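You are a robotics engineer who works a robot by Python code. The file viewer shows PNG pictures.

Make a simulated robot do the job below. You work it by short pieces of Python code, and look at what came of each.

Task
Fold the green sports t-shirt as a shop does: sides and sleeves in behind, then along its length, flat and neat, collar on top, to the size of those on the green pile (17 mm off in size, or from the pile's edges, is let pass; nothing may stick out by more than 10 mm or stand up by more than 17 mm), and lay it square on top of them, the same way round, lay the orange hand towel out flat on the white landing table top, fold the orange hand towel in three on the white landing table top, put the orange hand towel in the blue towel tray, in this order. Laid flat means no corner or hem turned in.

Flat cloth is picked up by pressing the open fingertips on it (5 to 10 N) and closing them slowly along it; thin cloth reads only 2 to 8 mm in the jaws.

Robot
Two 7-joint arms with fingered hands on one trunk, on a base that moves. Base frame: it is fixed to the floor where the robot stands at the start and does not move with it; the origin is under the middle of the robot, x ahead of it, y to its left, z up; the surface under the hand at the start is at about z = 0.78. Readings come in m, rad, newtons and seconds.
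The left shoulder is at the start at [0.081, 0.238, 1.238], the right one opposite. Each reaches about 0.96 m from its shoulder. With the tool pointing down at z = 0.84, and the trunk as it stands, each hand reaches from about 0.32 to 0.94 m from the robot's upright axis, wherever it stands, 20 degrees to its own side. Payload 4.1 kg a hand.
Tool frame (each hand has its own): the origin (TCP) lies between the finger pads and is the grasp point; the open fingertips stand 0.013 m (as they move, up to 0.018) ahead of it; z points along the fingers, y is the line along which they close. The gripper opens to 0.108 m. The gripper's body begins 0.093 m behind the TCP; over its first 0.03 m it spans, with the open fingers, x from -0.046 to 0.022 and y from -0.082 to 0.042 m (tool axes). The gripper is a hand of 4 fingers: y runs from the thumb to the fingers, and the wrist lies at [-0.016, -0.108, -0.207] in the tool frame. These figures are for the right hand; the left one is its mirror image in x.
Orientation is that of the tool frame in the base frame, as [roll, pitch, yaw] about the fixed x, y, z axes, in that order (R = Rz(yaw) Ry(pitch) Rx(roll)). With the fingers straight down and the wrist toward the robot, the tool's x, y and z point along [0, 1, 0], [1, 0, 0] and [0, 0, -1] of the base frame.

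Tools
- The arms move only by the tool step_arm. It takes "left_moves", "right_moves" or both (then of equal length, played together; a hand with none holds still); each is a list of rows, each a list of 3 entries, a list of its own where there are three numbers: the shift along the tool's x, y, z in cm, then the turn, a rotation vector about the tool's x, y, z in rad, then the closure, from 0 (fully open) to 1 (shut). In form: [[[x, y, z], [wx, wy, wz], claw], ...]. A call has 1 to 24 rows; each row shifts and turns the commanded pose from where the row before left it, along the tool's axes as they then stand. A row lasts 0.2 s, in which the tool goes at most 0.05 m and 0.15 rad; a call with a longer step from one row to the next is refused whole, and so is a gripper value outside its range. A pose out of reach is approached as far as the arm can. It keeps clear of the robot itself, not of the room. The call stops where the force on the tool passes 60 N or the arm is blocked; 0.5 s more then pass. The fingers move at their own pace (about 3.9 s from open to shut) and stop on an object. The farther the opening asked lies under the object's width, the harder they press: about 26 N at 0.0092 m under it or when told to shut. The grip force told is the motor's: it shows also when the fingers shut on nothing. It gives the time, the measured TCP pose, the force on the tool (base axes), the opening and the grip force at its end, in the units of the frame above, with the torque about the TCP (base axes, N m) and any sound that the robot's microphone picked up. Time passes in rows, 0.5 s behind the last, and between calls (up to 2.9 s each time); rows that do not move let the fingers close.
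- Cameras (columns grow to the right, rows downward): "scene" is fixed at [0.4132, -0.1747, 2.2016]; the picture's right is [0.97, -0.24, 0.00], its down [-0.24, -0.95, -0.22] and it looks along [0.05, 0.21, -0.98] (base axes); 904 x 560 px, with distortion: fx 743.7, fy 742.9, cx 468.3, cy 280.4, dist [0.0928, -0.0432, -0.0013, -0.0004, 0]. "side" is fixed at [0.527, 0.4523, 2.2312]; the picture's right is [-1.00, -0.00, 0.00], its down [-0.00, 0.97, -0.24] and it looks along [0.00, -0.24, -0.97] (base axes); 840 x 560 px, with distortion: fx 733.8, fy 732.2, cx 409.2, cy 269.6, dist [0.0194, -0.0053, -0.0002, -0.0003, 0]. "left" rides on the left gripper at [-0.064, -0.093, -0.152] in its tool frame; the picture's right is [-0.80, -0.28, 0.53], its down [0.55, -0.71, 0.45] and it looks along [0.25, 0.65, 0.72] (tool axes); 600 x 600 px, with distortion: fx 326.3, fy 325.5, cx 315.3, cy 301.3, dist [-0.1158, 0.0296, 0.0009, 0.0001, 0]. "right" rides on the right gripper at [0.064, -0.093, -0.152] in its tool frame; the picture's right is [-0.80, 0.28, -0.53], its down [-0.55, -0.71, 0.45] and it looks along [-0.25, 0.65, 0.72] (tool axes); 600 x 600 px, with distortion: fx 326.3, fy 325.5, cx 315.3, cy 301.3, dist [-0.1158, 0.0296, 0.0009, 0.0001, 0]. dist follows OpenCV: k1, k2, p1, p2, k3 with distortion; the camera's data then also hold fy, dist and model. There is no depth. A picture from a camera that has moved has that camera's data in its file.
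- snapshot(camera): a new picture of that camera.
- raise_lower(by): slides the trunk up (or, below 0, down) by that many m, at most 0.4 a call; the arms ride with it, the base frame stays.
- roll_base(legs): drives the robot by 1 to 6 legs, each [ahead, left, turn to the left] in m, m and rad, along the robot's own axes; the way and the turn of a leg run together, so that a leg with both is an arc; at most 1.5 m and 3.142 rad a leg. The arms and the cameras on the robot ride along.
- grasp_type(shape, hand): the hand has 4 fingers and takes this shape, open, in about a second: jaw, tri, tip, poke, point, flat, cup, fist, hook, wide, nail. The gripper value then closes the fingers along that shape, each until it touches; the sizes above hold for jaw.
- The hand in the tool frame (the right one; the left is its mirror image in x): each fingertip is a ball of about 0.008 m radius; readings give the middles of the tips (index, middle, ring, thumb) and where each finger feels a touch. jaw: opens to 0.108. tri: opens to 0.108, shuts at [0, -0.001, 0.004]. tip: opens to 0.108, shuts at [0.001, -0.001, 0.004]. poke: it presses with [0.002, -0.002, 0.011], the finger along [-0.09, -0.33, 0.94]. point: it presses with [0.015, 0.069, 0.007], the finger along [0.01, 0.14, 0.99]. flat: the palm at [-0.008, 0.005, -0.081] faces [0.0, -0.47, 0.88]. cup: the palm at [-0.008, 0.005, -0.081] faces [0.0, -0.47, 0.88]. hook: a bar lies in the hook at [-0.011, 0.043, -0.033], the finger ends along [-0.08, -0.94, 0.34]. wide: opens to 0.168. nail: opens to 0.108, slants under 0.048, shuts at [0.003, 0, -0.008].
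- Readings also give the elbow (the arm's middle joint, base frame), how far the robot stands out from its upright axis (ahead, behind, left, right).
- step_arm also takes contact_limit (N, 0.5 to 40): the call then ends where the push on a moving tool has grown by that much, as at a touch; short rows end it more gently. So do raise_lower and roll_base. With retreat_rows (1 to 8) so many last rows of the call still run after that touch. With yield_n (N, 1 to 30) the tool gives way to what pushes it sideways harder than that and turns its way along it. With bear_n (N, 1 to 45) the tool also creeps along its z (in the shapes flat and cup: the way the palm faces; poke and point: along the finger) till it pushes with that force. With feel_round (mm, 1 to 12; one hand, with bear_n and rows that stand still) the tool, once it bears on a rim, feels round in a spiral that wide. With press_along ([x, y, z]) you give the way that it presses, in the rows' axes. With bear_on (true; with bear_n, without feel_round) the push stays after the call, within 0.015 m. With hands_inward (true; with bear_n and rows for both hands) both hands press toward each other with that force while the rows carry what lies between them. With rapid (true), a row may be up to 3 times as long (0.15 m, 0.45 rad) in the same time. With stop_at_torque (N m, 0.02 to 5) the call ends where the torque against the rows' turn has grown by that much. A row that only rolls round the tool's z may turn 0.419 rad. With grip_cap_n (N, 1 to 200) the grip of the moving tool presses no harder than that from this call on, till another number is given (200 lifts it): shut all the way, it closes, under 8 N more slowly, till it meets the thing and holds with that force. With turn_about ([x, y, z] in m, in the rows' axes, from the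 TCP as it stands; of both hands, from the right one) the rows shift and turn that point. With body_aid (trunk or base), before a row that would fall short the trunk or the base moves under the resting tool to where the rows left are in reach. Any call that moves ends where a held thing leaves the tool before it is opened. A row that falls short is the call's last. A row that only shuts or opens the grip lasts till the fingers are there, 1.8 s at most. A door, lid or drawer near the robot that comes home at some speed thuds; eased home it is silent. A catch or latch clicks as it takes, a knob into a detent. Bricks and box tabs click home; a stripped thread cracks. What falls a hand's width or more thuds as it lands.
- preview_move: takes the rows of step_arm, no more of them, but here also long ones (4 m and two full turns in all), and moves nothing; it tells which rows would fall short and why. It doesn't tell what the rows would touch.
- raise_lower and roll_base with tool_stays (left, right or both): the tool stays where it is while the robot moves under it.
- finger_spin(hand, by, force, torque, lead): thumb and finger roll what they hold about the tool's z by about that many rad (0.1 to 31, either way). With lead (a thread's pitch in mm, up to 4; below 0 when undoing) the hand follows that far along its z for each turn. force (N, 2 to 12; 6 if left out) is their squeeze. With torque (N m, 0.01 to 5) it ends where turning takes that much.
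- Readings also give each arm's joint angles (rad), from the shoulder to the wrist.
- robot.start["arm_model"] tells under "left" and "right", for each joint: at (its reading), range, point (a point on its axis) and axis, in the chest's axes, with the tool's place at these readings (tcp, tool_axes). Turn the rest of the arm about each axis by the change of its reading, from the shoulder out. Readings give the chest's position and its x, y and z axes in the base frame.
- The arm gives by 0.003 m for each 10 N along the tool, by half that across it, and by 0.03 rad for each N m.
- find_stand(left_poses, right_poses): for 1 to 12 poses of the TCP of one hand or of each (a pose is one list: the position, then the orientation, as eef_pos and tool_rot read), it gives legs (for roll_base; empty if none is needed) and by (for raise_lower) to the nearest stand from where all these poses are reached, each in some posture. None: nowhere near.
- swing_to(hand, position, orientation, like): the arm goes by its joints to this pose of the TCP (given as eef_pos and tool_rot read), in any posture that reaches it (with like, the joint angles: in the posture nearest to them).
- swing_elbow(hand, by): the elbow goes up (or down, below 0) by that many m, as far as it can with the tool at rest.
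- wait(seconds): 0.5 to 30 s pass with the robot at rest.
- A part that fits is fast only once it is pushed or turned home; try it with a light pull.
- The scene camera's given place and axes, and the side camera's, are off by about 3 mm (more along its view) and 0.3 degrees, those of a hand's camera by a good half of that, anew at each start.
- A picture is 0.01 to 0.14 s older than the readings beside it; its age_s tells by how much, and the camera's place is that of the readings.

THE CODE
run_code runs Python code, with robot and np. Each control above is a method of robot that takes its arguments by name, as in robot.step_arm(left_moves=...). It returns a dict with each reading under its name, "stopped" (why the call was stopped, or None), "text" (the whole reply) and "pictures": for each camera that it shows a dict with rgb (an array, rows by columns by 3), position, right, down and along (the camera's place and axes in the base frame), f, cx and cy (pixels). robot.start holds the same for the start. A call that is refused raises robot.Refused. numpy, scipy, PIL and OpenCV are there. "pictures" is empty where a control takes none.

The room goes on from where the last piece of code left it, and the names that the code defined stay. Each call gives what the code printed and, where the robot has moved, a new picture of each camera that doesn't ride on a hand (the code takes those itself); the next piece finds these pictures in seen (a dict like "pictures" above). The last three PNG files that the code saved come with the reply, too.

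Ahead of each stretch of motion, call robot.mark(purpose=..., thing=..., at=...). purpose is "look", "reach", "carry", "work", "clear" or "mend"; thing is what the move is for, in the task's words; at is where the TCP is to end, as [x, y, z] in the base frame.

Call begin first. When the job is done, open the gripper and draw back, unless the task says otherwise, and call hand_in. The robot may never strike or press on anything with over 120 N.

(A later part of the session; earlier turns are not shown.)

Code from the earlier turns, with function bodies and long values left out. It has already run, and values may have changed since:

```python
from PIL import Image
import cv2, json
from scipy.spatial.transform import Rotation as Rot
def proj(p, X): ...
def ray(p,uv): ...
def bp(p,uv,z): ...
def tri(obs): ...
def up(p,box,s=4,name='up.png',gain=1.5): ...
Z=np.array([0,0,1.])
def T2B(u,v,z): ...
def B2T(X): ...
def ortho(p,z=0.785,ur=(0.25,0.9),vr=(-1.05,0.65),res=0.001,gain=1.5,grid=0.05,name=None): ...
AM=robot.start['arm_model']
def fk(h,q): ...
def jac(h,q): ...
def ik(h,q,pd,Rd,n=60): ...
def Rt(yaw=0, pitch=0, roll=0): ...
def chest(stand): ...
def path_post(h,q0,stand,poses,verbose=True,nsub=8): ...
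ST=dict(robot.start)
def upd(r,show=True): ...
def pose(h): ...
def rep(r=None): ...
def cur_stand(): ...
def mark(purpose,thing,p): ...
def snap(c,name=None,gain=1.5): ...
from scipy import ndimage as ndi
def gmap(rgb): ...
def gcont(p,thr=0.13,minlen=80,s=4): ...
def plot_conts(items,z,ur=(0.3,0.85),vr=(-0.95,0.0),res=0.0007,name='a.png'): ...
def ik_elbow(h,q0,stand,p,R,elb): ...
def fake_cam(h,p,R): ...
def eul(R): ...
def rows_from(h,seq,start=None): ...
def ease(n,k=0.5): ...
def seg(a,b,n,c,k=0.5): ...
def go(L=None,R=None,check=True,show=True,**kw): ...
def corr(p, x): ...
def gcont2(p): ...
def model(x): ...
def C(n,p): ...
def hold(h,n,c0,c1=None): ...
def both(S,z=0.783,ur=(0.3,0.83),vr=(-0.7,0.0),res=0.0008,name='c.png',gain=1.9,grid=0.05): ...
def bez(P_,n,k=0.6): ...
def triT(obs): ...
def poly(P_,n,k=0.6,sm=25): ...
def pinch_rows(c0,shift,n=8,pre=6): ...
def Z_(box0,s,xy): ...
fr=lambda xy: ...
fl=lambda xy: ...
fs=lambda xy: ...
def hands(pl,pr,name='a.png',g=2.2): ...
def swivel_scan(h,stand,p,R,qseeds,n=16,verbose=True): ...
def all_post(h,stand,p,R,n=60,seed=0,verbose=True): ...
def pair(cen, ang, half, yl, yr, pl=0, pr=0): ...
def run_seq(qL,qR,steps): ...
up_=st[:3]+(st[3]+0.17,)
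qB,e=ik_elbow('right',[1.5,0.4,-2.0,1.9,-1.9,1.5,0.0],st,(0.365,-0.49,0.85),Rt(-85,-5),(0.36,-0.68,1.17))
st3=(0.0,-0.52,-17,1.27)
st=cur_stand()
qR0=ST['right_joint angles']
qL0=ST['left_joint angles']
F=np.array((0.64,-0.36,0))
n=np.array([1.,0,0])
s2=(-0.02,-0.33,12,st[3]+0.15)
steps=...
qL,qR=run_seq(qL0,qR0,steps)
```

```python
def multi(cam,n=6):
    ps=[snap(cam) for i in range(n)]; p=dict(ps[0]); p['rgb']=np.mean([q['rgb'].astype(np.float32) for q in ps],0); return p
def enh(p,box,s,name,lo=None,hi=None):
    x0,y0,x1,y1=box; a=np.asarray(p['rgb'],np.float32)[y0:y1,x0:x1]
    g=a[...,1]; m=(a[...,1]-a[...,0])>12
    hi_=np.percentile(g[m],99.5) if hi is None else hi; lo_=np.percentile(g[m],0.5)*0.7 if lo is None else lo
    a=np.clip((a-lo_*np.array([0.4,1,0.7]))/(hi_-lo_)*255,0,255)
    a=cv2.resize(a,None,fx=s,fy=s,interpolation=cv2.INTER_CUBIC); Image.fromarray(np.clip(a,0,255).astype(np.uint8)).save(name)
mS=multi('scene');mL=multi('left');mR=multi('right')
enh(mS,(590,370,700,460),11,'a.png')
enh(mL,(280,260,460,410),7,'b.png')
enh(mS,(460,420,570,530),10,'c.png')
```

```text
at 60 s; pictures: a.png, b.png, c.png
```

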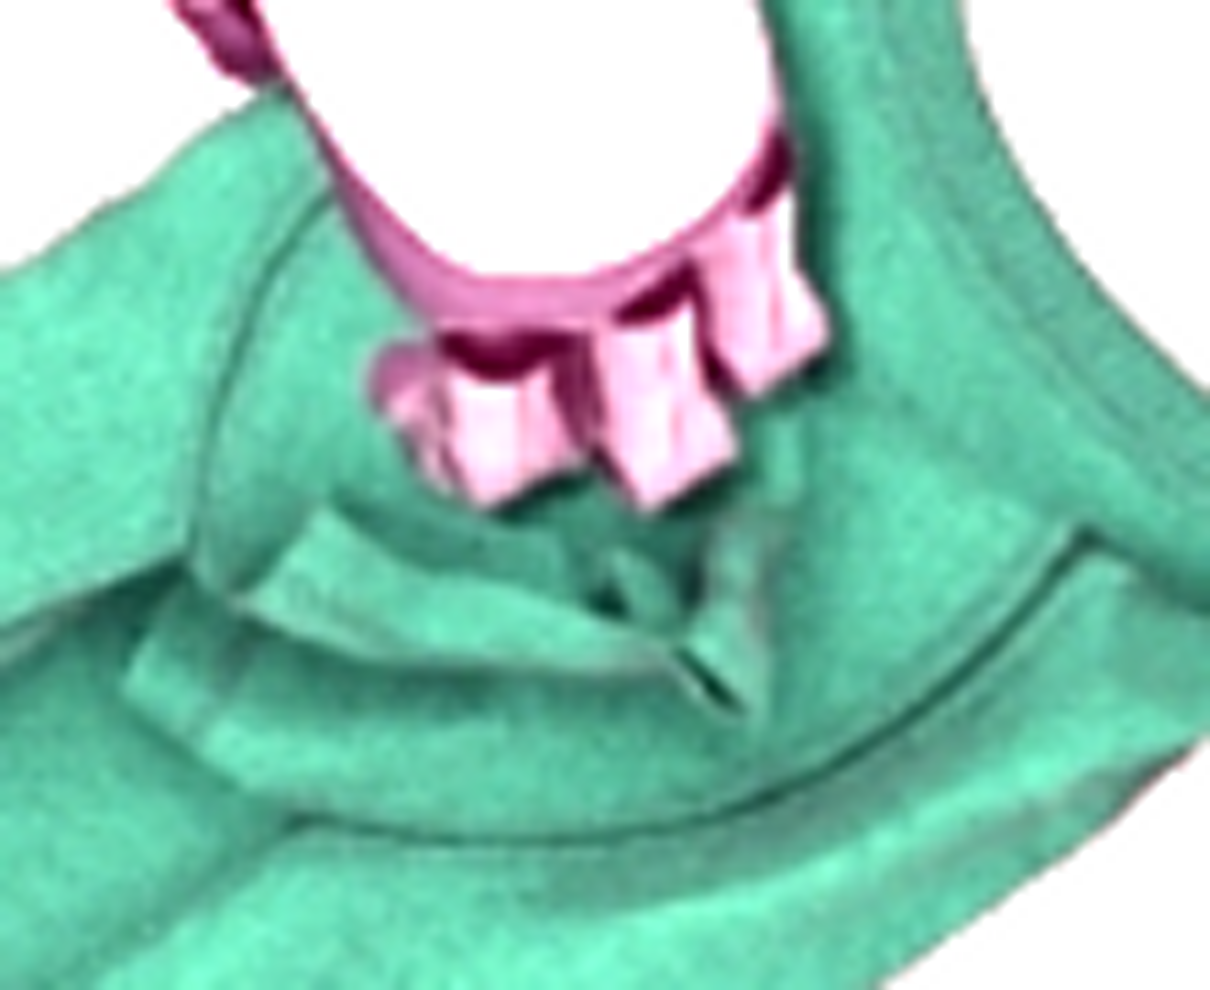

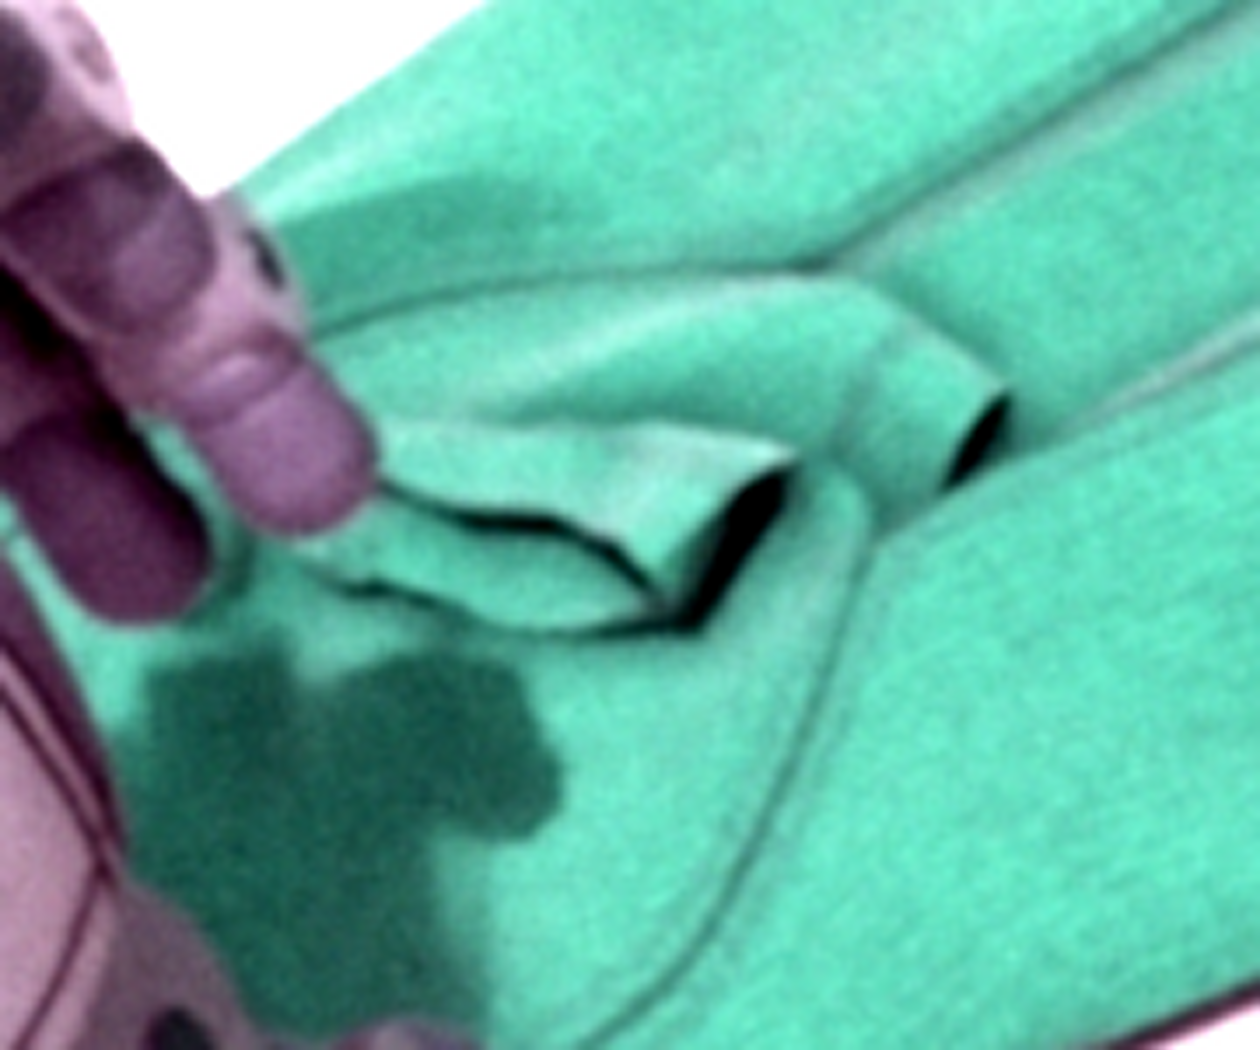

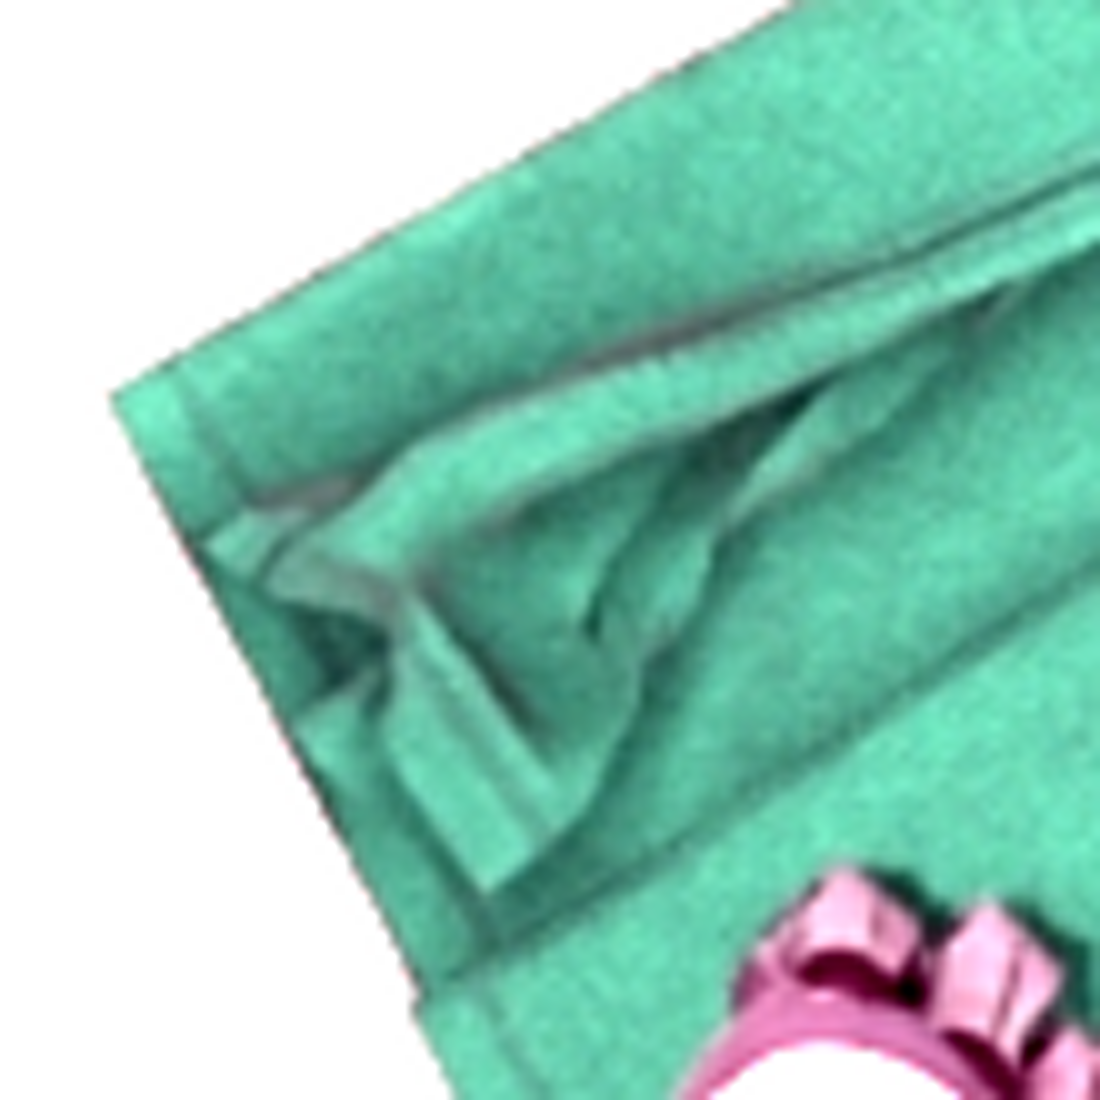

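```python
mark('mend','green sports t-shirt',pose('left')[0])
r=upd(robot.grasp_type(shape='flat',hand='left'))
print(ST['left_fingertips'])
pl=snap('left',None,2);pr=snap('right',None,2);hands(pl,pr)
```

```text
left p [ 0.6395 -0.3451  0.8699] yaw -88.0 z [ 0.   -0.09 -1.  ] F [-1.4  0.3 -1. ] w 0.1036 gf 0.0 elb [0.43 0.04 0.99] q [ 0.64  0.56 -0.58  1.77  1.15 -1.24 -0.4 ]
right p [ 0.3721 -0.4753  0.8583] yaw 14.9 z [-0. -0. -1.] F [ 1.3 -0.6 -0.3] w 0.0329 gf 0.0 elb [ 0.08 -0.79  1.  ] q [ 0.43  0.84 -1.13  2.49  0.21 -1.38  0.95]
t 61.3 base [-0.001 -0.251] hd -17.0 chest z 1.2349 out [0.71, 0.29, 0.48, 0.57]
[[-0.0119, 0.0988, -0.0228], [0.0123, 0.106, -0.0137], [0.0348, 0.1027, -0.0233], [-0.0125, 0.0489, -0.026]]
at 61 s; pictures: scene, side, a.png
```

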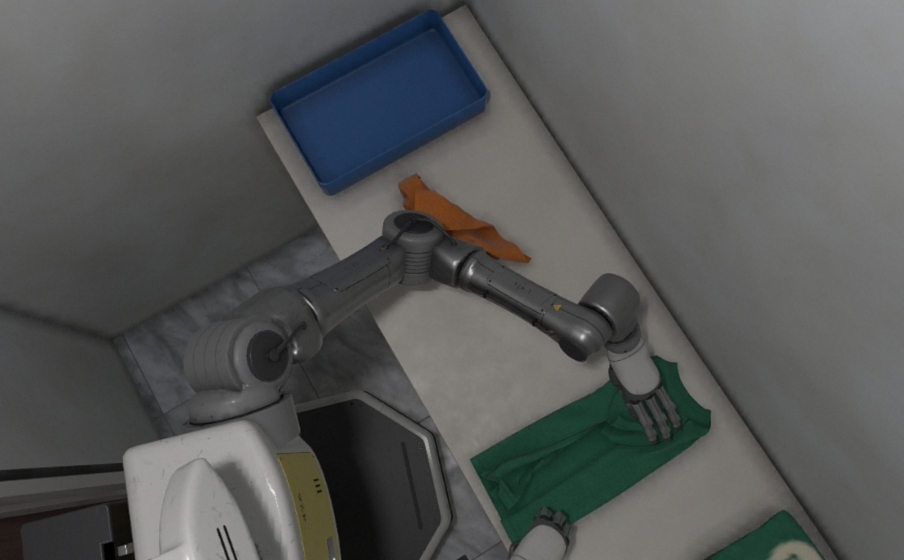

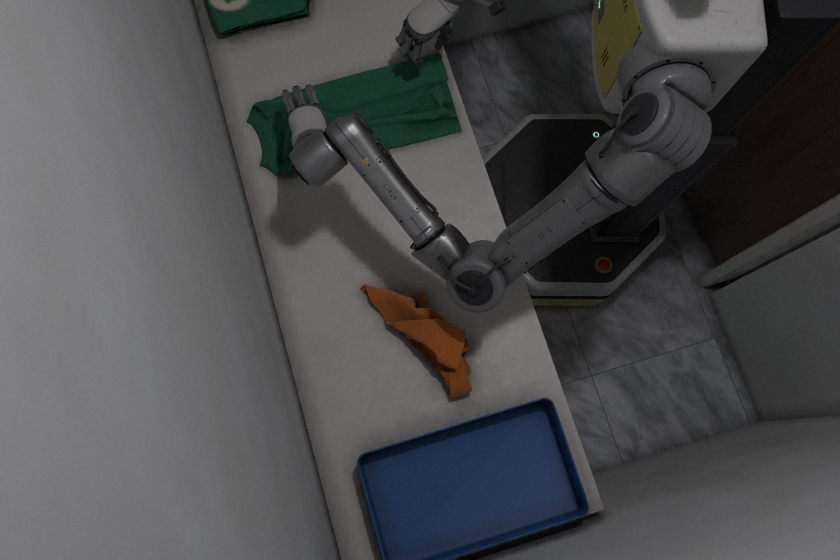

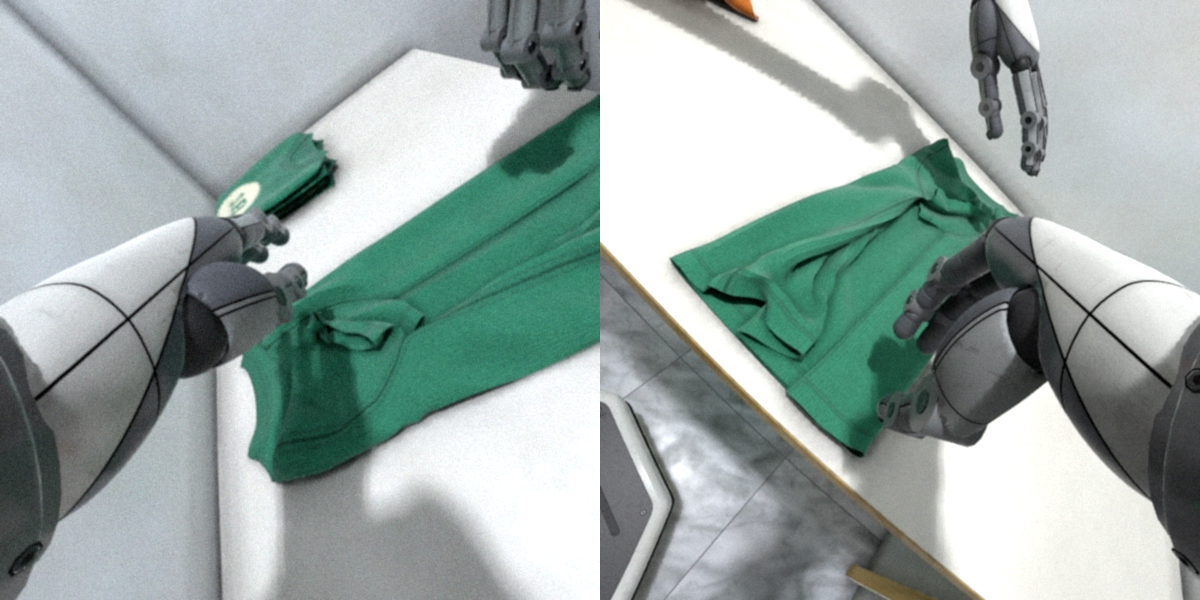

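```python
def tips(h):
    p,R=pose(h); return p+np.array(ST[h+'_fingertips'])@R.T
RL=Rt(-88,14)
pt=np.array((0.645,-0.435,0.835))-RL@np.array((0.012,0.10,-0.02))
print(pt)
mark('mend','green sports t-shirt',pt)
r=go(L=seg(pose('left'),(pt,RL),5,0.0))
print(ST['left_fingertips']);print(np.round(tips('left'),3))
pl=snap('left',None,2);pr=snap('right',None,2);hands(pl,pr)
```

```text
[ 0.62978989 -0.34328382  0.7914019 ]
left p [ 0.6302 -0.3437  0.7915] yaw -88.1 z [ 0.01 -0.24 -0.97] F [-2.   0.4 -0.8] w 0.1036 gf 0.0 elb [0.39 0.05 0.95] q [ 0.5   0.52 -0.56  1.67  1.21 -1.02 -0.64]
right p [ 0.3722 -0.4753  0.8582] yaw 14.9 z [-0. -0. -1.] F [ 1.3 -0.6 -0.3] w 0.0329 gf 0.0 elb [ 0.08 -0.79  1.  ] q [ 0.43  0.84 -1.13  2.49  0.21 -1.38  0.95]
t 62.8 base [-0.001 -0.251] hd -17.0 chest z 1.2349 out [0.7, 0.29, 0.48, 0.57]
{"left joints allow a turn about the tool's z of": [2.967, -1.745]}
[[-0.0116, 0.1041, -0.0269], [0.0119, 0.1137, -0.0203], [0.0338, 0.1054, -0.0256], [-0.0141, 0.0535, -0.0294]]
[[ 0.622 -0.438  0.843]
 [ 0.646 -0.449  0.839]
 [ 0.667 -0.438  0.842]
 [ 0.618 -0.389  0.833]]
at 63 s; pictures: scene, side, a.png
```

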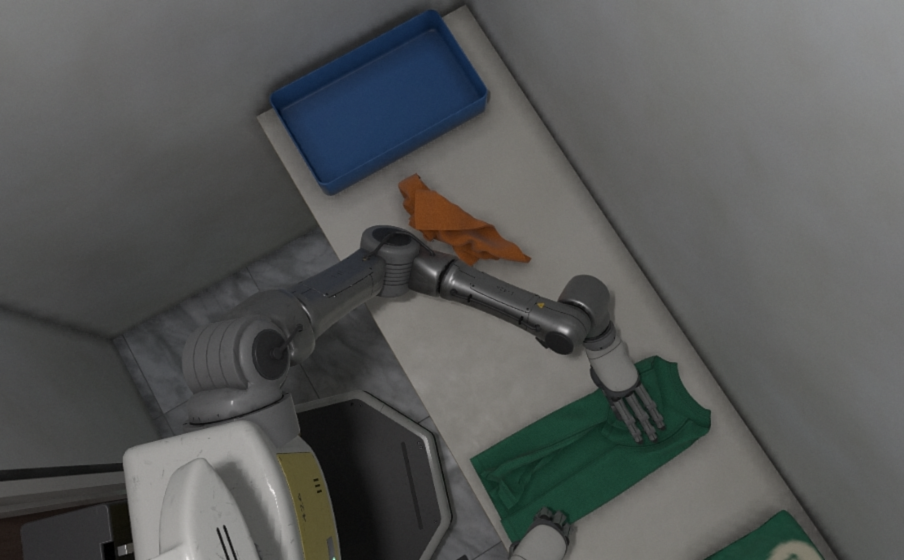

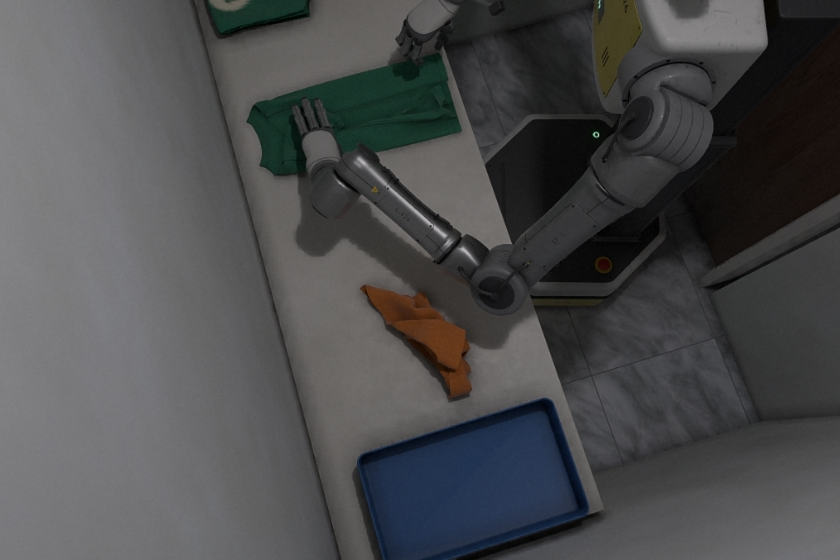

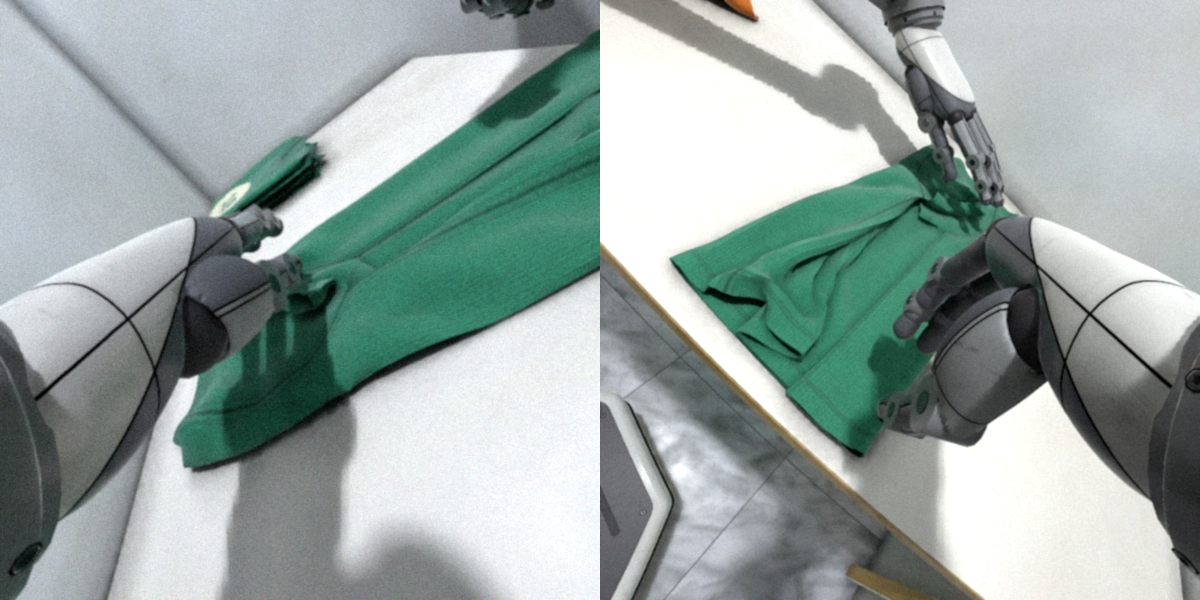

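```python
RL=Rt(-88,7)
mid=np.array((0.0119,0.1137,-0.0203))
pt=np.array((0.643,-0.432,0.803))-RL@mid
mark('mend','green sports t-shirt',pt)
r=go(L=seg(pose('left'),(pt,RL),5,0.0),show=False)
r=upd(robot.step_arm(left_moves=hold('left',7,0.0),bear_n=8,press_along=[float(x) for x in RL.T@(-Z)]))
print(np.round(tips('left'),4))
pr_a=snap('right')
p,R=pose('left')
r=go(L=seg((p,R),(p+[0,0.01,0.05],R),4,0.0))
pl=snap('left',None,2);pr=snap('right',None,2);hands(pl,pr)
Image.fromarray(np.hstack([cv2.resize(np.clip(q['rgb'][110:260,250:430]*2.8,0,255).astype(np.uint8),None,fx=3.3,fy=3.3,interpolation=cv2.INTER_CUBIC) for q in(mR,pr_a,pr)])).save('b.png')
```

```text
left p [ 0.6275 -0.3221  0.7548] yaw -87.7 z [ 0.01 -0.14 -0.99] F [-2.3  0.5  5.2] w 0.1036 gf 0.1 elb [0.39 0.05 0.95] q [ 0.49  0.53 -0.61  1.63  1.14 -1.04 -0.62]
right p [ 0.3719 -0.475   0.8584] yaw 14.9 z [-0. -0. -1.] F [ 1.2 -0.7 -0.2] w 0.0329 gf 0.0 elb [ 0.08 -0.79  1.  ] q [ 0.43  0.84 -1.13  2.49  0.21 -1.38  0.95]
t 66.2 base [-0.001 -0.251] hd -17.0 chest z 1.235 out [0.7, 0.29, 0.48, 0.57]
{'left_mean force': [-2.19, 0.93, 2.27], 'right_mean force': [1.33, -0.22, -0.24], "left joints allow a turn about the tool's z of": [2.793, -1.745]}
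[[ 0.6198 -0.422   0.7955]
 [ 0.643  -0.4332  0.791 ]
 [ 0.6652 -0.4216  0.7947]
 [ 0.614  -0.3734  0.7929]]
left p [ 0.6282 -0.3124  0.8009] yaw -87.7 z [ 0.01 -0.12 -0.99] F [-1.9 -0.2 -1.2] w 0.1036 gf 0.1 elb [0.4  0.07 0.97] q [ 0.51  0.58 -0.58  1.74  1.15 -1.11 -0.54]
right p [ 0.3722 -0.4751  0.8583] yaw 14.9 z [-0. -0. -1.] F [ 1.1 -0.5 -0.3] w 0.0329 gf 0.2 elb [ 0.08 -0.79  1.  ] q [ 0.43  0.84 -1.13  2.49  0.21 -1.38  0.95]
t 68.1 base [-0.001 -0.251] hd -17.0 chest z 1.2349 out [0.69, 0.29, 0.5, 0.57]
{"left joints allow a turn about the tool's z of": [2.967, -2.094]}
at 68 s; pictures: scene, side, a.png, b.png
```

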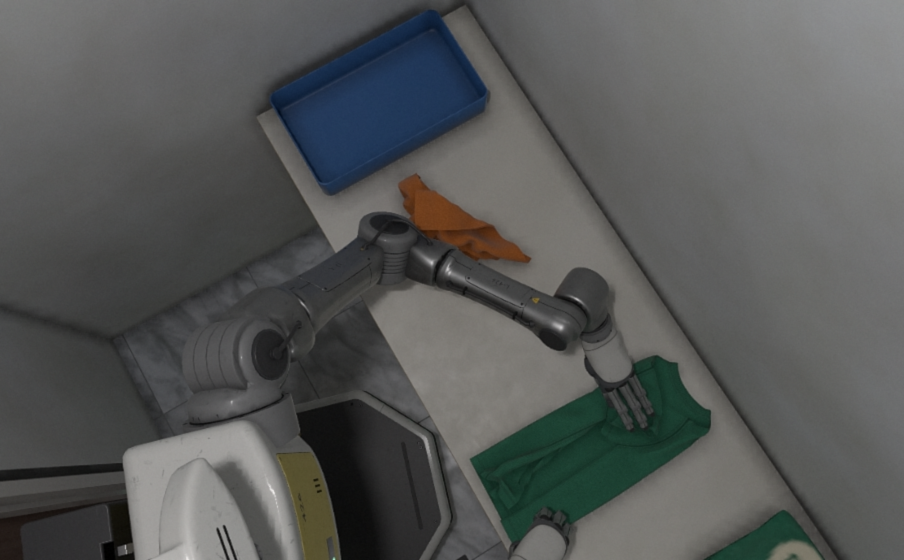

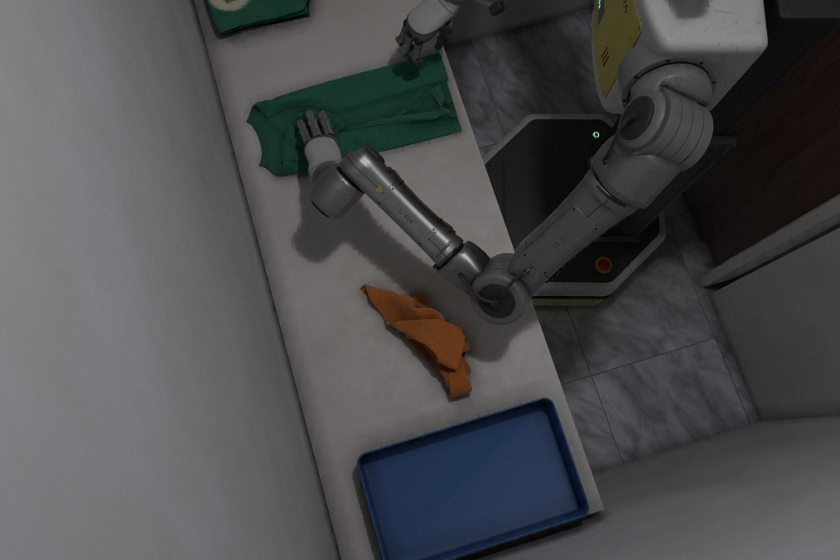

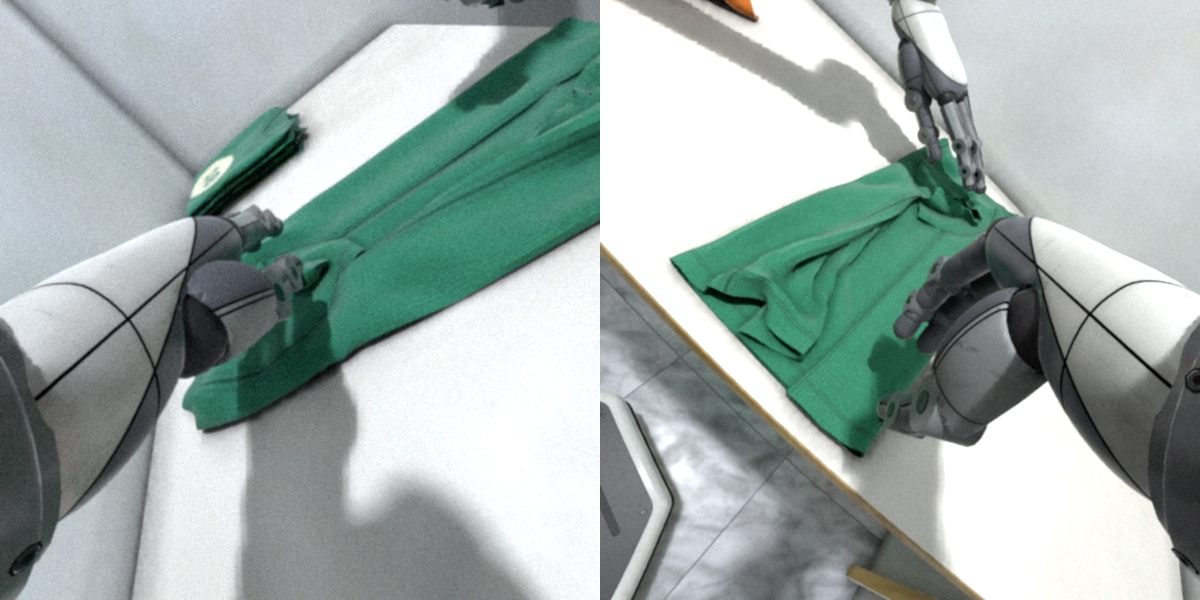

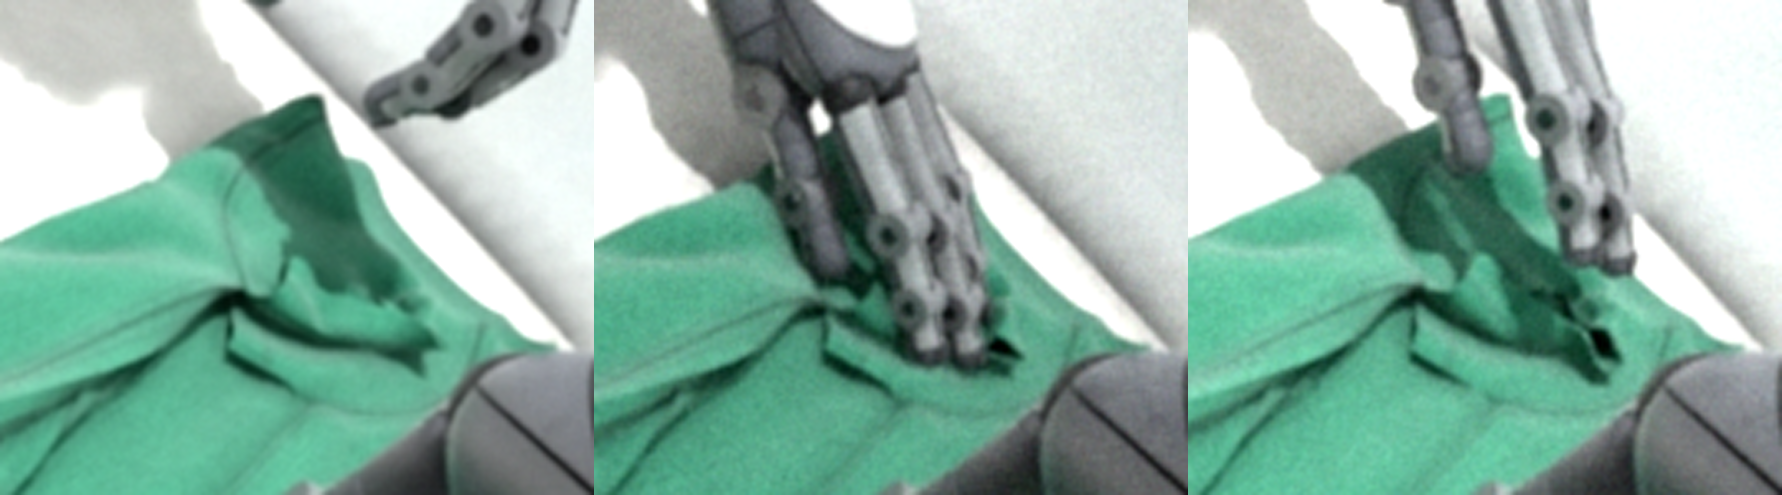

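```python
def sil_height(n,p,us,vfun,zs=np.arange(0.78,0.84,0.0005)):
    g=cv2.GaussianBlur(np.asarray(p['rgb'],np.float32),(0,0),0.7); gm=(g[...,1]-g[...,0])/(g[...,1]+g[...,0]+5); pc=C(n,p); out=[]
    for u in us:
        uv=proj(pc,T2B(np.full_like(zs,u),np.full_like(zs,vfun(u)),zs))
        val=ndi.map_coordinates(gm,[uv[:,1],uv[:,0]],order=1,cval=0)
        ok=np.where(val>0.12)[0]; out.append(zs[ok.max()] if len(ok) else np.nan)
    return np.array(out)
us=np.arange(0.35,0.76,0.03)
vL=lambda u:np.interp(u,[0.34,0.45,0.55,0.6,0.64,0.7,0.745],[-0.316,-0.319,-0.324,-0.328,-0.325,-0.325,-0.33])-0.008
vR=lambda u:np.interp(u,[0.34,0.45,0.6,0.7,0.745],[-0.503,-0.506,-0.505,-0.499,-0.496])+0.005
print(np.round(us,2))
print('second fold',np.round((sil_height('right',mR,us,vL)-0.78)*1000))
print('first fold ',np.round((sil_height('left',mL,us,vR)-0.78)*1000))
print('first fold ',np.round((sil_height('left',pl,us,vR)-0.78)*1000))
```

```text
[0.35 0.38 0.41 0.44 0.47 0.5  0.53 0.56 0.59 0.62 0.65 0.68 0.71 0.74]
second fold [20. 18. 20. 21. 21. 17. 19. 20. 22. 29. 29. 28. 32. 21.]
first fold  [14. 55. 13. 13. 12. 12. 12. 12. 13. 14. 14. nan nan nan]
first fold  [13. 14. 13. 12. 11. 11. 11. 11. 59. 14. 17. 21. nan nan]
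at 68 s; pictures: none, as the robot has not moved
```

```python
def pv(L=None,R=None):
    a={}
    if L is not None: a['left_moves']=rows_from('left',[(p,R_,0.7) for p,R_ in L])
    if R is not None: a['right_moves']=rows_from('right',[(p,R_,0.7) for p,R_ in R])
    t=robot.preview_move(**a)['text']; return '\n'.join(l for l in t.split('\n') if 'fingertips at' not in l)
for yaw in(-30,-40,-50,-60):
    print(yaw,pv(R=[((0.36,-0.485,0.83),Rt(yaw)),((0.355,-0.487,0.795),Rt(yaw))]))
def HP_(p,yaw,pitch=0,roll=0): return (np.array(p,float),Rt(yaw,pitch,roll))
for S1_ in [cur_stand(),(-0.04,-0.2,-35,1.235)]:
    print(np.round(S1_,2))
    path_post('right',ST['right_joint angles'],S1_,[HP_((0.36,-0.485,0.83),-20),HP_((0.355,-0.487,0.795),-50)]);
    path_post('left',ST['left_joint angles'],S1_,[HP_((0.74,-0.49,0.80),-95)]);
```

```text
-30 every row is in reach
-40 every row is in reach
-50 every row is in reach
-60 every row is in reach
[ -0.    -0.25 -17.     1.23]
right [ 0.36  -0.485  0.83 ] err 0.0000 q [ 0.29  0.6  -1.15  2.41 -0.13 -1.79  1.32] elb [ 0.07 -0.72  0.92] wr [ 0.25 -0.46  1.04]
right [ 0.355 -0.487  0.795] err 0.0000 q [ 0.09  0.28 -0.98  2.18 -0.46 -1.97  1.4 ] elb [ 0.03 -0.59  0.86] wr [ 0.27 -0.41  1.  ]
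left [ 0.74 -0.49  0.8 ] err 0.0017 q [ 1.24  0.08 -0.85  0.37  1.58 -1.03 -1.12] elb [ 0.48 -0.23  1.12] wr [ 0.76 -0.38  1.01]
[ -0.04  -0.2  -35.     1.24]
right [ 0.36  -0.485  0.83 ] err 0.0000 q [ 0.55  0.44 -1.17  2.14  0.1  -1.6   1.16] elb [-0.   -0.66  0.94] wr [ 0.25 -0.46  1.04]
right [ 0.355 -0.487  0.795] err 0.0000 q [ 0.46  0.26 -1.16  1.97 -0.13 -1.86  1.49] elb [ 0.01 -0.59  0.9 ] wr [ 0.27 -0.41  1.  ]
left [ 0.74 -0.49  0.8 ] err 0.0000 q [ 0.99  0.42 -0.57  0.72  1.33 -1.09 -0.92] elb [ 0.49 -0.18  1.07] wr [ 0.77 -0.38  1.01]
at 68 s; pictures: scene, side
```

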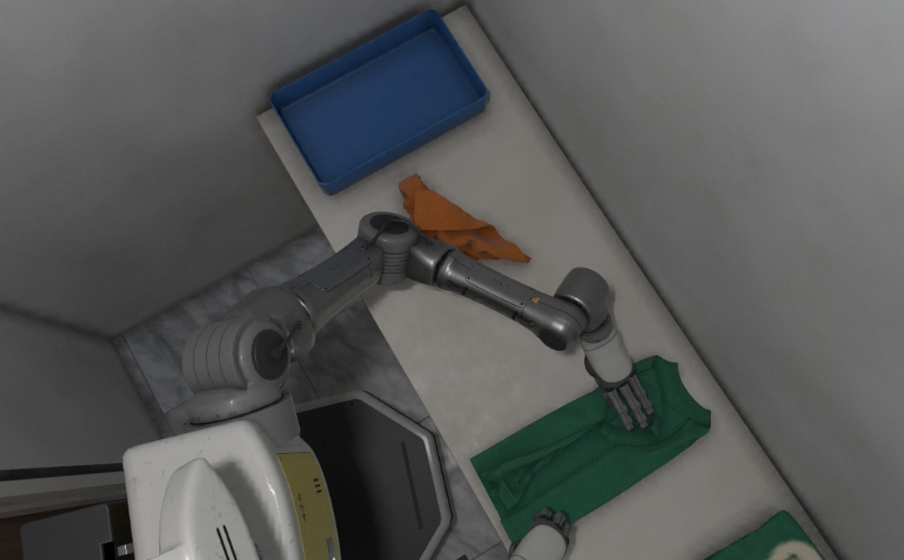

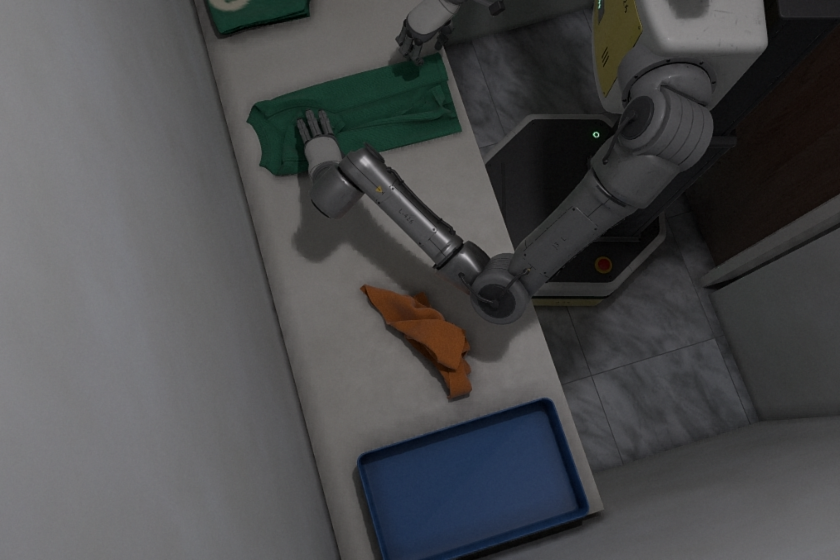

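```python
def pair2(cen,ang,half,yl,yr,pl=0,pr=0):
    d=np.array([np.cos(np.radians(ang)),np.sin(np.radians(ang)),0]); cen=np.array(cen,float)
    return (cen+half*d,Rt(yl,pl)),(cen-half*d,Rt(yr,pr))
st=cur_stand(); H=0.192
qL,qR=run_seq(ST['left_joint angles'],ST['right_joint angles'],[(st,*pair2((0.547,-0.488,0.797),0,H,-84,-50)),(st,*pair2((0.56,-0.47,0.87),18,H,-72,-30)),(st,*pair2((0.58,-0.45,0.95),48,H,-55,-8)),(st,*pair2((0.59,-0.44,1.02),78,H,-36,14))])
for s2 in [(0.0,-0.27,20,st[3]+0.17),(-0.03,-0.25,28,st[3]+0.17)]:
    print('---',s2)
    run_seq(qL,qR,[(s2,*pair2((0.57,-0.10,1.19),150,H,22,68)),(s2,*pair2((0.563,-0.10,1.18),180,H,42,85)),(s2,*pair2((0.563,-0.29,0.99),180,H,45,85)),(s2[:3]+(s2[3]-0.05,),*pair2((0.563,-0.47,0.805),180,H,50,85))])
```

```text
left [ 0.739 -0.488  0.797] err 0.0000 q [ 1.05  0.15 -0.7   0.77  1.18 -1.01 -0.69] elb [ 0.47 -0.17  1.06] wr [ 0.74 -0.38  1.  ]
right [ 0.355 -0.488  0.797] err 0.0000 q [ 0.01  0.18 -0.89  2.17 -0.55 -1.91  1.26] elb [ 0.01 -0.55  0.85] wr [ 0.27 -0.42  1.  ]
left [ 0.743 -0.411  0.87 ] err 0.0000 q [ 0.89  0.39 -0.64  1.31  0.99 -1.17 -0.24] elb [ 0.48 -0.07  1.03] wr [ 0.72 -0.3   1.08]
right [ 0.377 -0.529  0.87 ] err 0.0000 q [ 0.14  0.32 -0.76  2.4  -0.25 -1.93  0.95] elb [ 0.05 -0.62  0.87] wr [ 0.28 -0.49  1.08]
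left [ 0.708 -0.307  0.95 ] err 0.0000 q [ 0.73  0.59 -0.51  1.8   0.84 -1.4   0.19] elb [0.46 0.03 1.02] wr [ 0.66 -0.21  1.16]
right [ 0.452 -0.593  0.95 ] err 0.0000 q [ 0.37  0.46 -0.42  2.38  0.33 -1.87  0.63] elb [ 0.12 -0.69  0.92] wr [ 0.34 -0.59  1.16]
left [ 0.63  -0.252  1.02 ] err 0.0000 q [ 0.65  0.66 -0.43  2.22  0.71 -1.74  0.65] elb [0.44 0.07 1.01] wr [ 0.55 -0.18  1.23]
right [ 0.55  -0.628  1.02 ] err 0.0000 q [ 0.65  0.54 -0.25  2.07  0.78 -1.75  0.27] elb [ 0.21 -0.73  0.99] wr [ 0.45 -0.67  1.23]
--- (0.0, -0.27, 20, 1.4049)
left [ 0.404 -0.004  1.19 ] err 0.0550 q [ 0.98  0.76 -1.02  2.44  0.74 -1.92  1.6 ] elb [0.23 0.27 1.28] wr [ 0.36 -0.03  1.39]
right [ 0.736 -0.196  1.19 ] err 0.0000 q [ 0.83  0.53 -0.28  1.69  0.98 -1.6  -0.11] elb [ 0.5  -0.49  1.21] wr [ 0.71 -0.3   1.4 ]
left [ 0.371 -0.1    1.18 ] err 0.0423 q [ 1.61  0.51 -1.54  2.48  1.22 -1.93  2.67] elb [0.35 0.15 1.45] wr [ 0.33 -0.19  1.38]
right [ 0.755 -0.1    1.18 ] err 0.0000 q [ 1.04  0.4  -0.38  1.31  1.1  -1.52 -0.44] elb [ 0.52 -0.41  1.26] wr [ 0.76 -0.21  1.39]
left [ 0.371 -0.29   0.99 ] err 0.0000 q [ 1.4  -0.1  -1.85  2.01  0.96 -1.89  2.93] elb [ 0.38 -0.04  1.3 ] wr [ 0.28 -0.35  1.2 ]
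right [ 0.755 -0.29   0.99 ] err 0.0000 q [ 0.63  0.57 -0.29  1.36  1.18 -1.38 -0.8 ] elb [ 0.45 -0.54  1.16] wr [ 0.76 -0.4   1.2 ]
left [ 0.371 -0.47   0.805] err 0.0632 q [ 0.57 -0.37 -1.77  1.28  0.14 -1.85  2.38] elb [ 0.2  -0.13  1.05] wr [ 0.27 -0.46  1.02]
right [ 0.755 -0.47   0.805] err 0.0000 q [ 0.54  0.66 -0.21  0.93  1.35 -1.28 -1.36] elb [ 0.43 -0.59  1.11] wr [ 0.76 -0.58  1.01]
--- (-0.03, -0.25, 28, 1.4049)
left [ 0.404 -0.004  1.19 ] err 0.0000 q [ 1.06  0.56 -1.1   2.42  0.64 -1.97  1.6 ] elb [0.18 0.27 1.27] wr [ 0.3  -0.03  1.4 ]
right [ 0.736 -0.196  1.19 ] err 0.0000 q [ 0.71  0.68 -0.12  1.71  1.04 -1.62 -0.16] elb [ 0.48 -0.48  1.21] wr [ 0.71 -0.3   1.4 ]
left [ 0.371 -0.1    1.18 ] err 0.0000 q [ 1.57  0.39 -1.49  2.42  1.07 -1.95  2.55] elb [0.28 0.18 1.42] wr [ 0.28 -0.16  1.39]
right [ 0.755 -0.1    1.18 ] err 0.0000 q [ 0.93  0.57 -0.25  1.37  1.13 -1.56 -0.47] elb [ 0.51 -0.4   1.25] wr [ 0.76 -0.21  1.39]
left [ 0.371 -0.29   0.99 ] err 0.0000 q [ 1.39 -0.24 -1.81  1.81  0.9  -1.85  2.72] elb [ 0.31 -0.03  1.29] wr [ 0.28 -0.35  1.2 ]
right [ 0.755 -0.29   0.99 ] err 0.0000 q [ 0.52  0.69 -0.12  1.36  1.22 -1.4  -0.86] elb [ 0.44 -0.52  1.17] wr [ 0.76 -0.4   1.2 ]
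left [ 0.371 -0.47   0.805] err 0.1264 q [ 0.47 -0.37 -1.69  1.39 -0.02 -1.92  2.12] elb [ 0.13 -0.1   1.04] wr [ 0.25 -0.41  1.07]
right [ 0.755 -0.47   0.805] err 0.0001 q [ 0.48  0.76 -0.05  0.79  1.38 -1.31 -1.48] elb [ 0.44 -0.55  1.12] wr [ 0.76 -0.58  1.01]
at 68 s; pictures: none, as the robot has not moved
```

```python
def sim(h,q0,stand,poses,nsub=5):
    c,Rc=chest(stand); q=np.array(q0); rg=np.array(AM[h]['range']); emax=0; el=[]; wr=[]; mg=9
    for (p,R) in poses:
        p0,R0,_,_=fk(h,q); p1=Rc.T@(np.array(p)-c); R1=Rc.T@R; rv=Rot.from_matrix(R0.T@R1).as_rotvec()
        for s in np.linspace(0,1,nsub+1)[1:]:
            q,e=ik(h,q,p0+(p1-p0)*s,R0@Rot.from_rotvec(rv*s).as_matrix(),n=25); emax=max(emax,e)
            pts=fk(h,q)[2]; el.append(pts[3]@Rc.T+c); wr.append(pts[5]); mg=min(mg,np.min(np.minimum(q-rg[:,0],rg[:,1]-q)))
    return q,emax,np.array(el),np.array(wr),mg
res=[]
for bu in(-0.05,0.0):
  for bv in(-0.35,-0.42):
    for hd in(25,35,45):
      for yl in(30,45):
        s2=(bu,bv,hd,1.36)
        ps=[pair2((0.563,-0.12,1.17),180,H,yl,85),pair2((0.563,-0.30,0.99),180,H,yl,85),pair2((0.563,-0.49,0.805),180,H,yl,85)]
        c,Rc=chest(s2)
        q1,e1=ik('left',[1.0,0.6,-1.0,2.3,0.7,-1.8,1.5],Rc.T@(ps[0][0][0]-c),Rc.T@ps[0][0][1]); q2,e2=ik('right',[0.9,0.55,-0.3,1.4,1.1,-1.5,-0.4],Rc.T@(ps[0][1][0]-c),Rc.T@ps[0][1][1])
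        a=sim('left',q1,s2,[p[0] for p in ps[1:]]); b=sim('right',q2,s2,[p[1] for p in ps[1:]])
        print(s2,yl,'L err %.3f %.3f mg %.2f wrist x min %.2f'%(e1,a[1],a[4],a[3][:,0].min()),'R err %.3f %.3f q4 %.2f elb v %.2f'%(e2,b[1],min(q2[3],b[0][3]),b[2][:,1].min()))
```

```text
(-0.05, -0.35, 25, 1.36) 30 L err 0.058 0.066 mg 0.06 wrist x min 0.21 R err 0.000 0.000 q4 0.57 elb v -0.61
(-0.05, -0.35, 25, 1.36) 45 L err 0.046 0.054 mg 0.09 wrist x min 0.22 R err 0.000 0.000 q4 0.57 elb v -0.61
(-0.05, -0.35, 35, 1.36) 30 L err 0.000 0.067 mg 0.05 wrist x min 0.16 R err 0.000 0.000 q4 0.87 elb v -0.62
(-0.05, -0.35, 35, 1.36) 45 L err 0.000 0.085 mg 0.05 wrist x min 0.17 R err 0.000 0.000 q4 0.87 elb v -0.62
(-0.05, -0.35, 45, 1.36) 30 L err 0.000 0.078 mg 0.04 wrist x min 0.11 R err 0.000 0.000 q4 0.99 elb v -0.62
(-0.05, -0.35, 45, 1.36) 45 L err 0.000 0.106 mg 0.06 wrist x min 0.13 R err 0.000 0.000 q4 0.99 elb v -0.62
(-0.05, -0.42, 25, 1.36) 30 L err 0.060 0.000 mg 0.07 wrist x min 0.23 R err 0.000 0.000 q4 0.55 elb v -0.64
(-0.05, -0.42, 25, 1.36) 45 L err 0.052 0.000 mg 0.05 wrist x min 0.24 R err 0.000 0.000 q4 0.55 elb v -0.64
(-0.05, -0.42, 35, 1.36) 30 L err 0.000 0.000 mg 0.04 wrist x min 0.19 R err 0.000 0.000 q4 0.94 elb v -0.66
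(-0.05, -0.42, 35, 1.36) 45 L err 0.000 0.054 mg 0.03 wrist x min 0.19 R err 0.000 0.000 q4 0.94 elb v -0.66
(-0.05, -0.42, 45, 1.36) 30 L err 0.000 0.070 mg 0.11 wrist x min 0.15 R err 0.000 0.000 q4 1.07 elb v -0.66
(-0.05, -0.42, 45, 1.36) 45 L err 0.000 0.095 mg 0.04 wrist x min 0.13 R err 0.000 0.000 q4 1.07 elb v -0.66
(0.0, -0.35, 25, 1.36) 30 L err 0.100 0.027 mg 0.05 wrist x min 0.16 R err 0.000 0.000 q4 1.07 elb v -0.65
(0.0, -0.35, 25, 1.36) 45 L err 0.086 0.065 mg 0.07 wrist x min 0.16 R err 0.000 0.000 q4 1.07 elb v -0.65
(0.0, -0.35, 35, 1.36) 30 L err 0.064 0.060 mg 0.04 wrist x min 0.11 R err 0.000 0.000 q4 1.21 elb v -0.66
(0.0, -0.35, 35, 1.36) 45 L err 0.053 0.064 mg 0.07 wrist x min 0.11 R err 0.000 0.000 q4 1.21 elb v -0.66
(0.0, -0.35, 45, 1.36) 30 L err 0.000 0.072 mg 0.05 wrist x min 0.05 R err 0.000 0.000 q4 1.28 elb v -0.65
(0.0, -0.35, 45, 1.36) 45 L err 0.000 0.089 mg 0.06 wrist x min 0.07 R err 0.000 0.000 q4 1.28 elb v -0.65
(0.0, -0.42, 25, 1.36) 30 L err 0.103 0.000 mg 0.05 wrist x min 0.19 R err 0.000 0.000 q4 1.05 elb v -0.69
(0.0, -0.42, 25, 1.36) 45 L err 0.094 0.000 mg 0.04 wrist x min 0.19 R err 0.000 0.000 q4 1.05 elb v -0.69
(0.0, -0.42, 35, 1.36) 30 L err 0.065 0.000 mg 0.05 wrist x min 0.15 R err 0.000 0.000 q4 1.25 elb v -0.70
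(0.0, -0.42, 35, 1.36) 45 L err 0.058 0.006 mg 0.04 wrist x min 0.15 R err 0.000 0.000 q4 1.25 elb v -0.70
(0.0, -0.42, 45, 1.36) 30 L err 0.000 0.003 mg 0.03 wrist x min 0.10 R err 0.000 0.000 q4 1.34 elb v -0.70
(0.0, -0.42, 45, 1.36) 45 L err 0.000 0.059 mg 0.03 wrist x min 0.09 R err 0.000 0.000 q4 1.34 elb v -0.70
at 68 s; pictures: none, as the robot has not moved
```

```python
mark('mend','green sports t-shirt',(0.736,-0.486,0.83))
r=upd(robot.grasp_type(shape='jaw',hand='left'),False)
print(np.round(pose('left')[0],3),np.round(tips('left'),3))
```

```text
[ 0.628 -0.312  0.801] [[ 0.622 -0.375  0.806]
 [ 0.64  -0.377  0.805]
 [ 0.659 -0.376  0.809]
 [ 0.633 -0.258  0.791]]
at 69 s; pictures: scene, side
```

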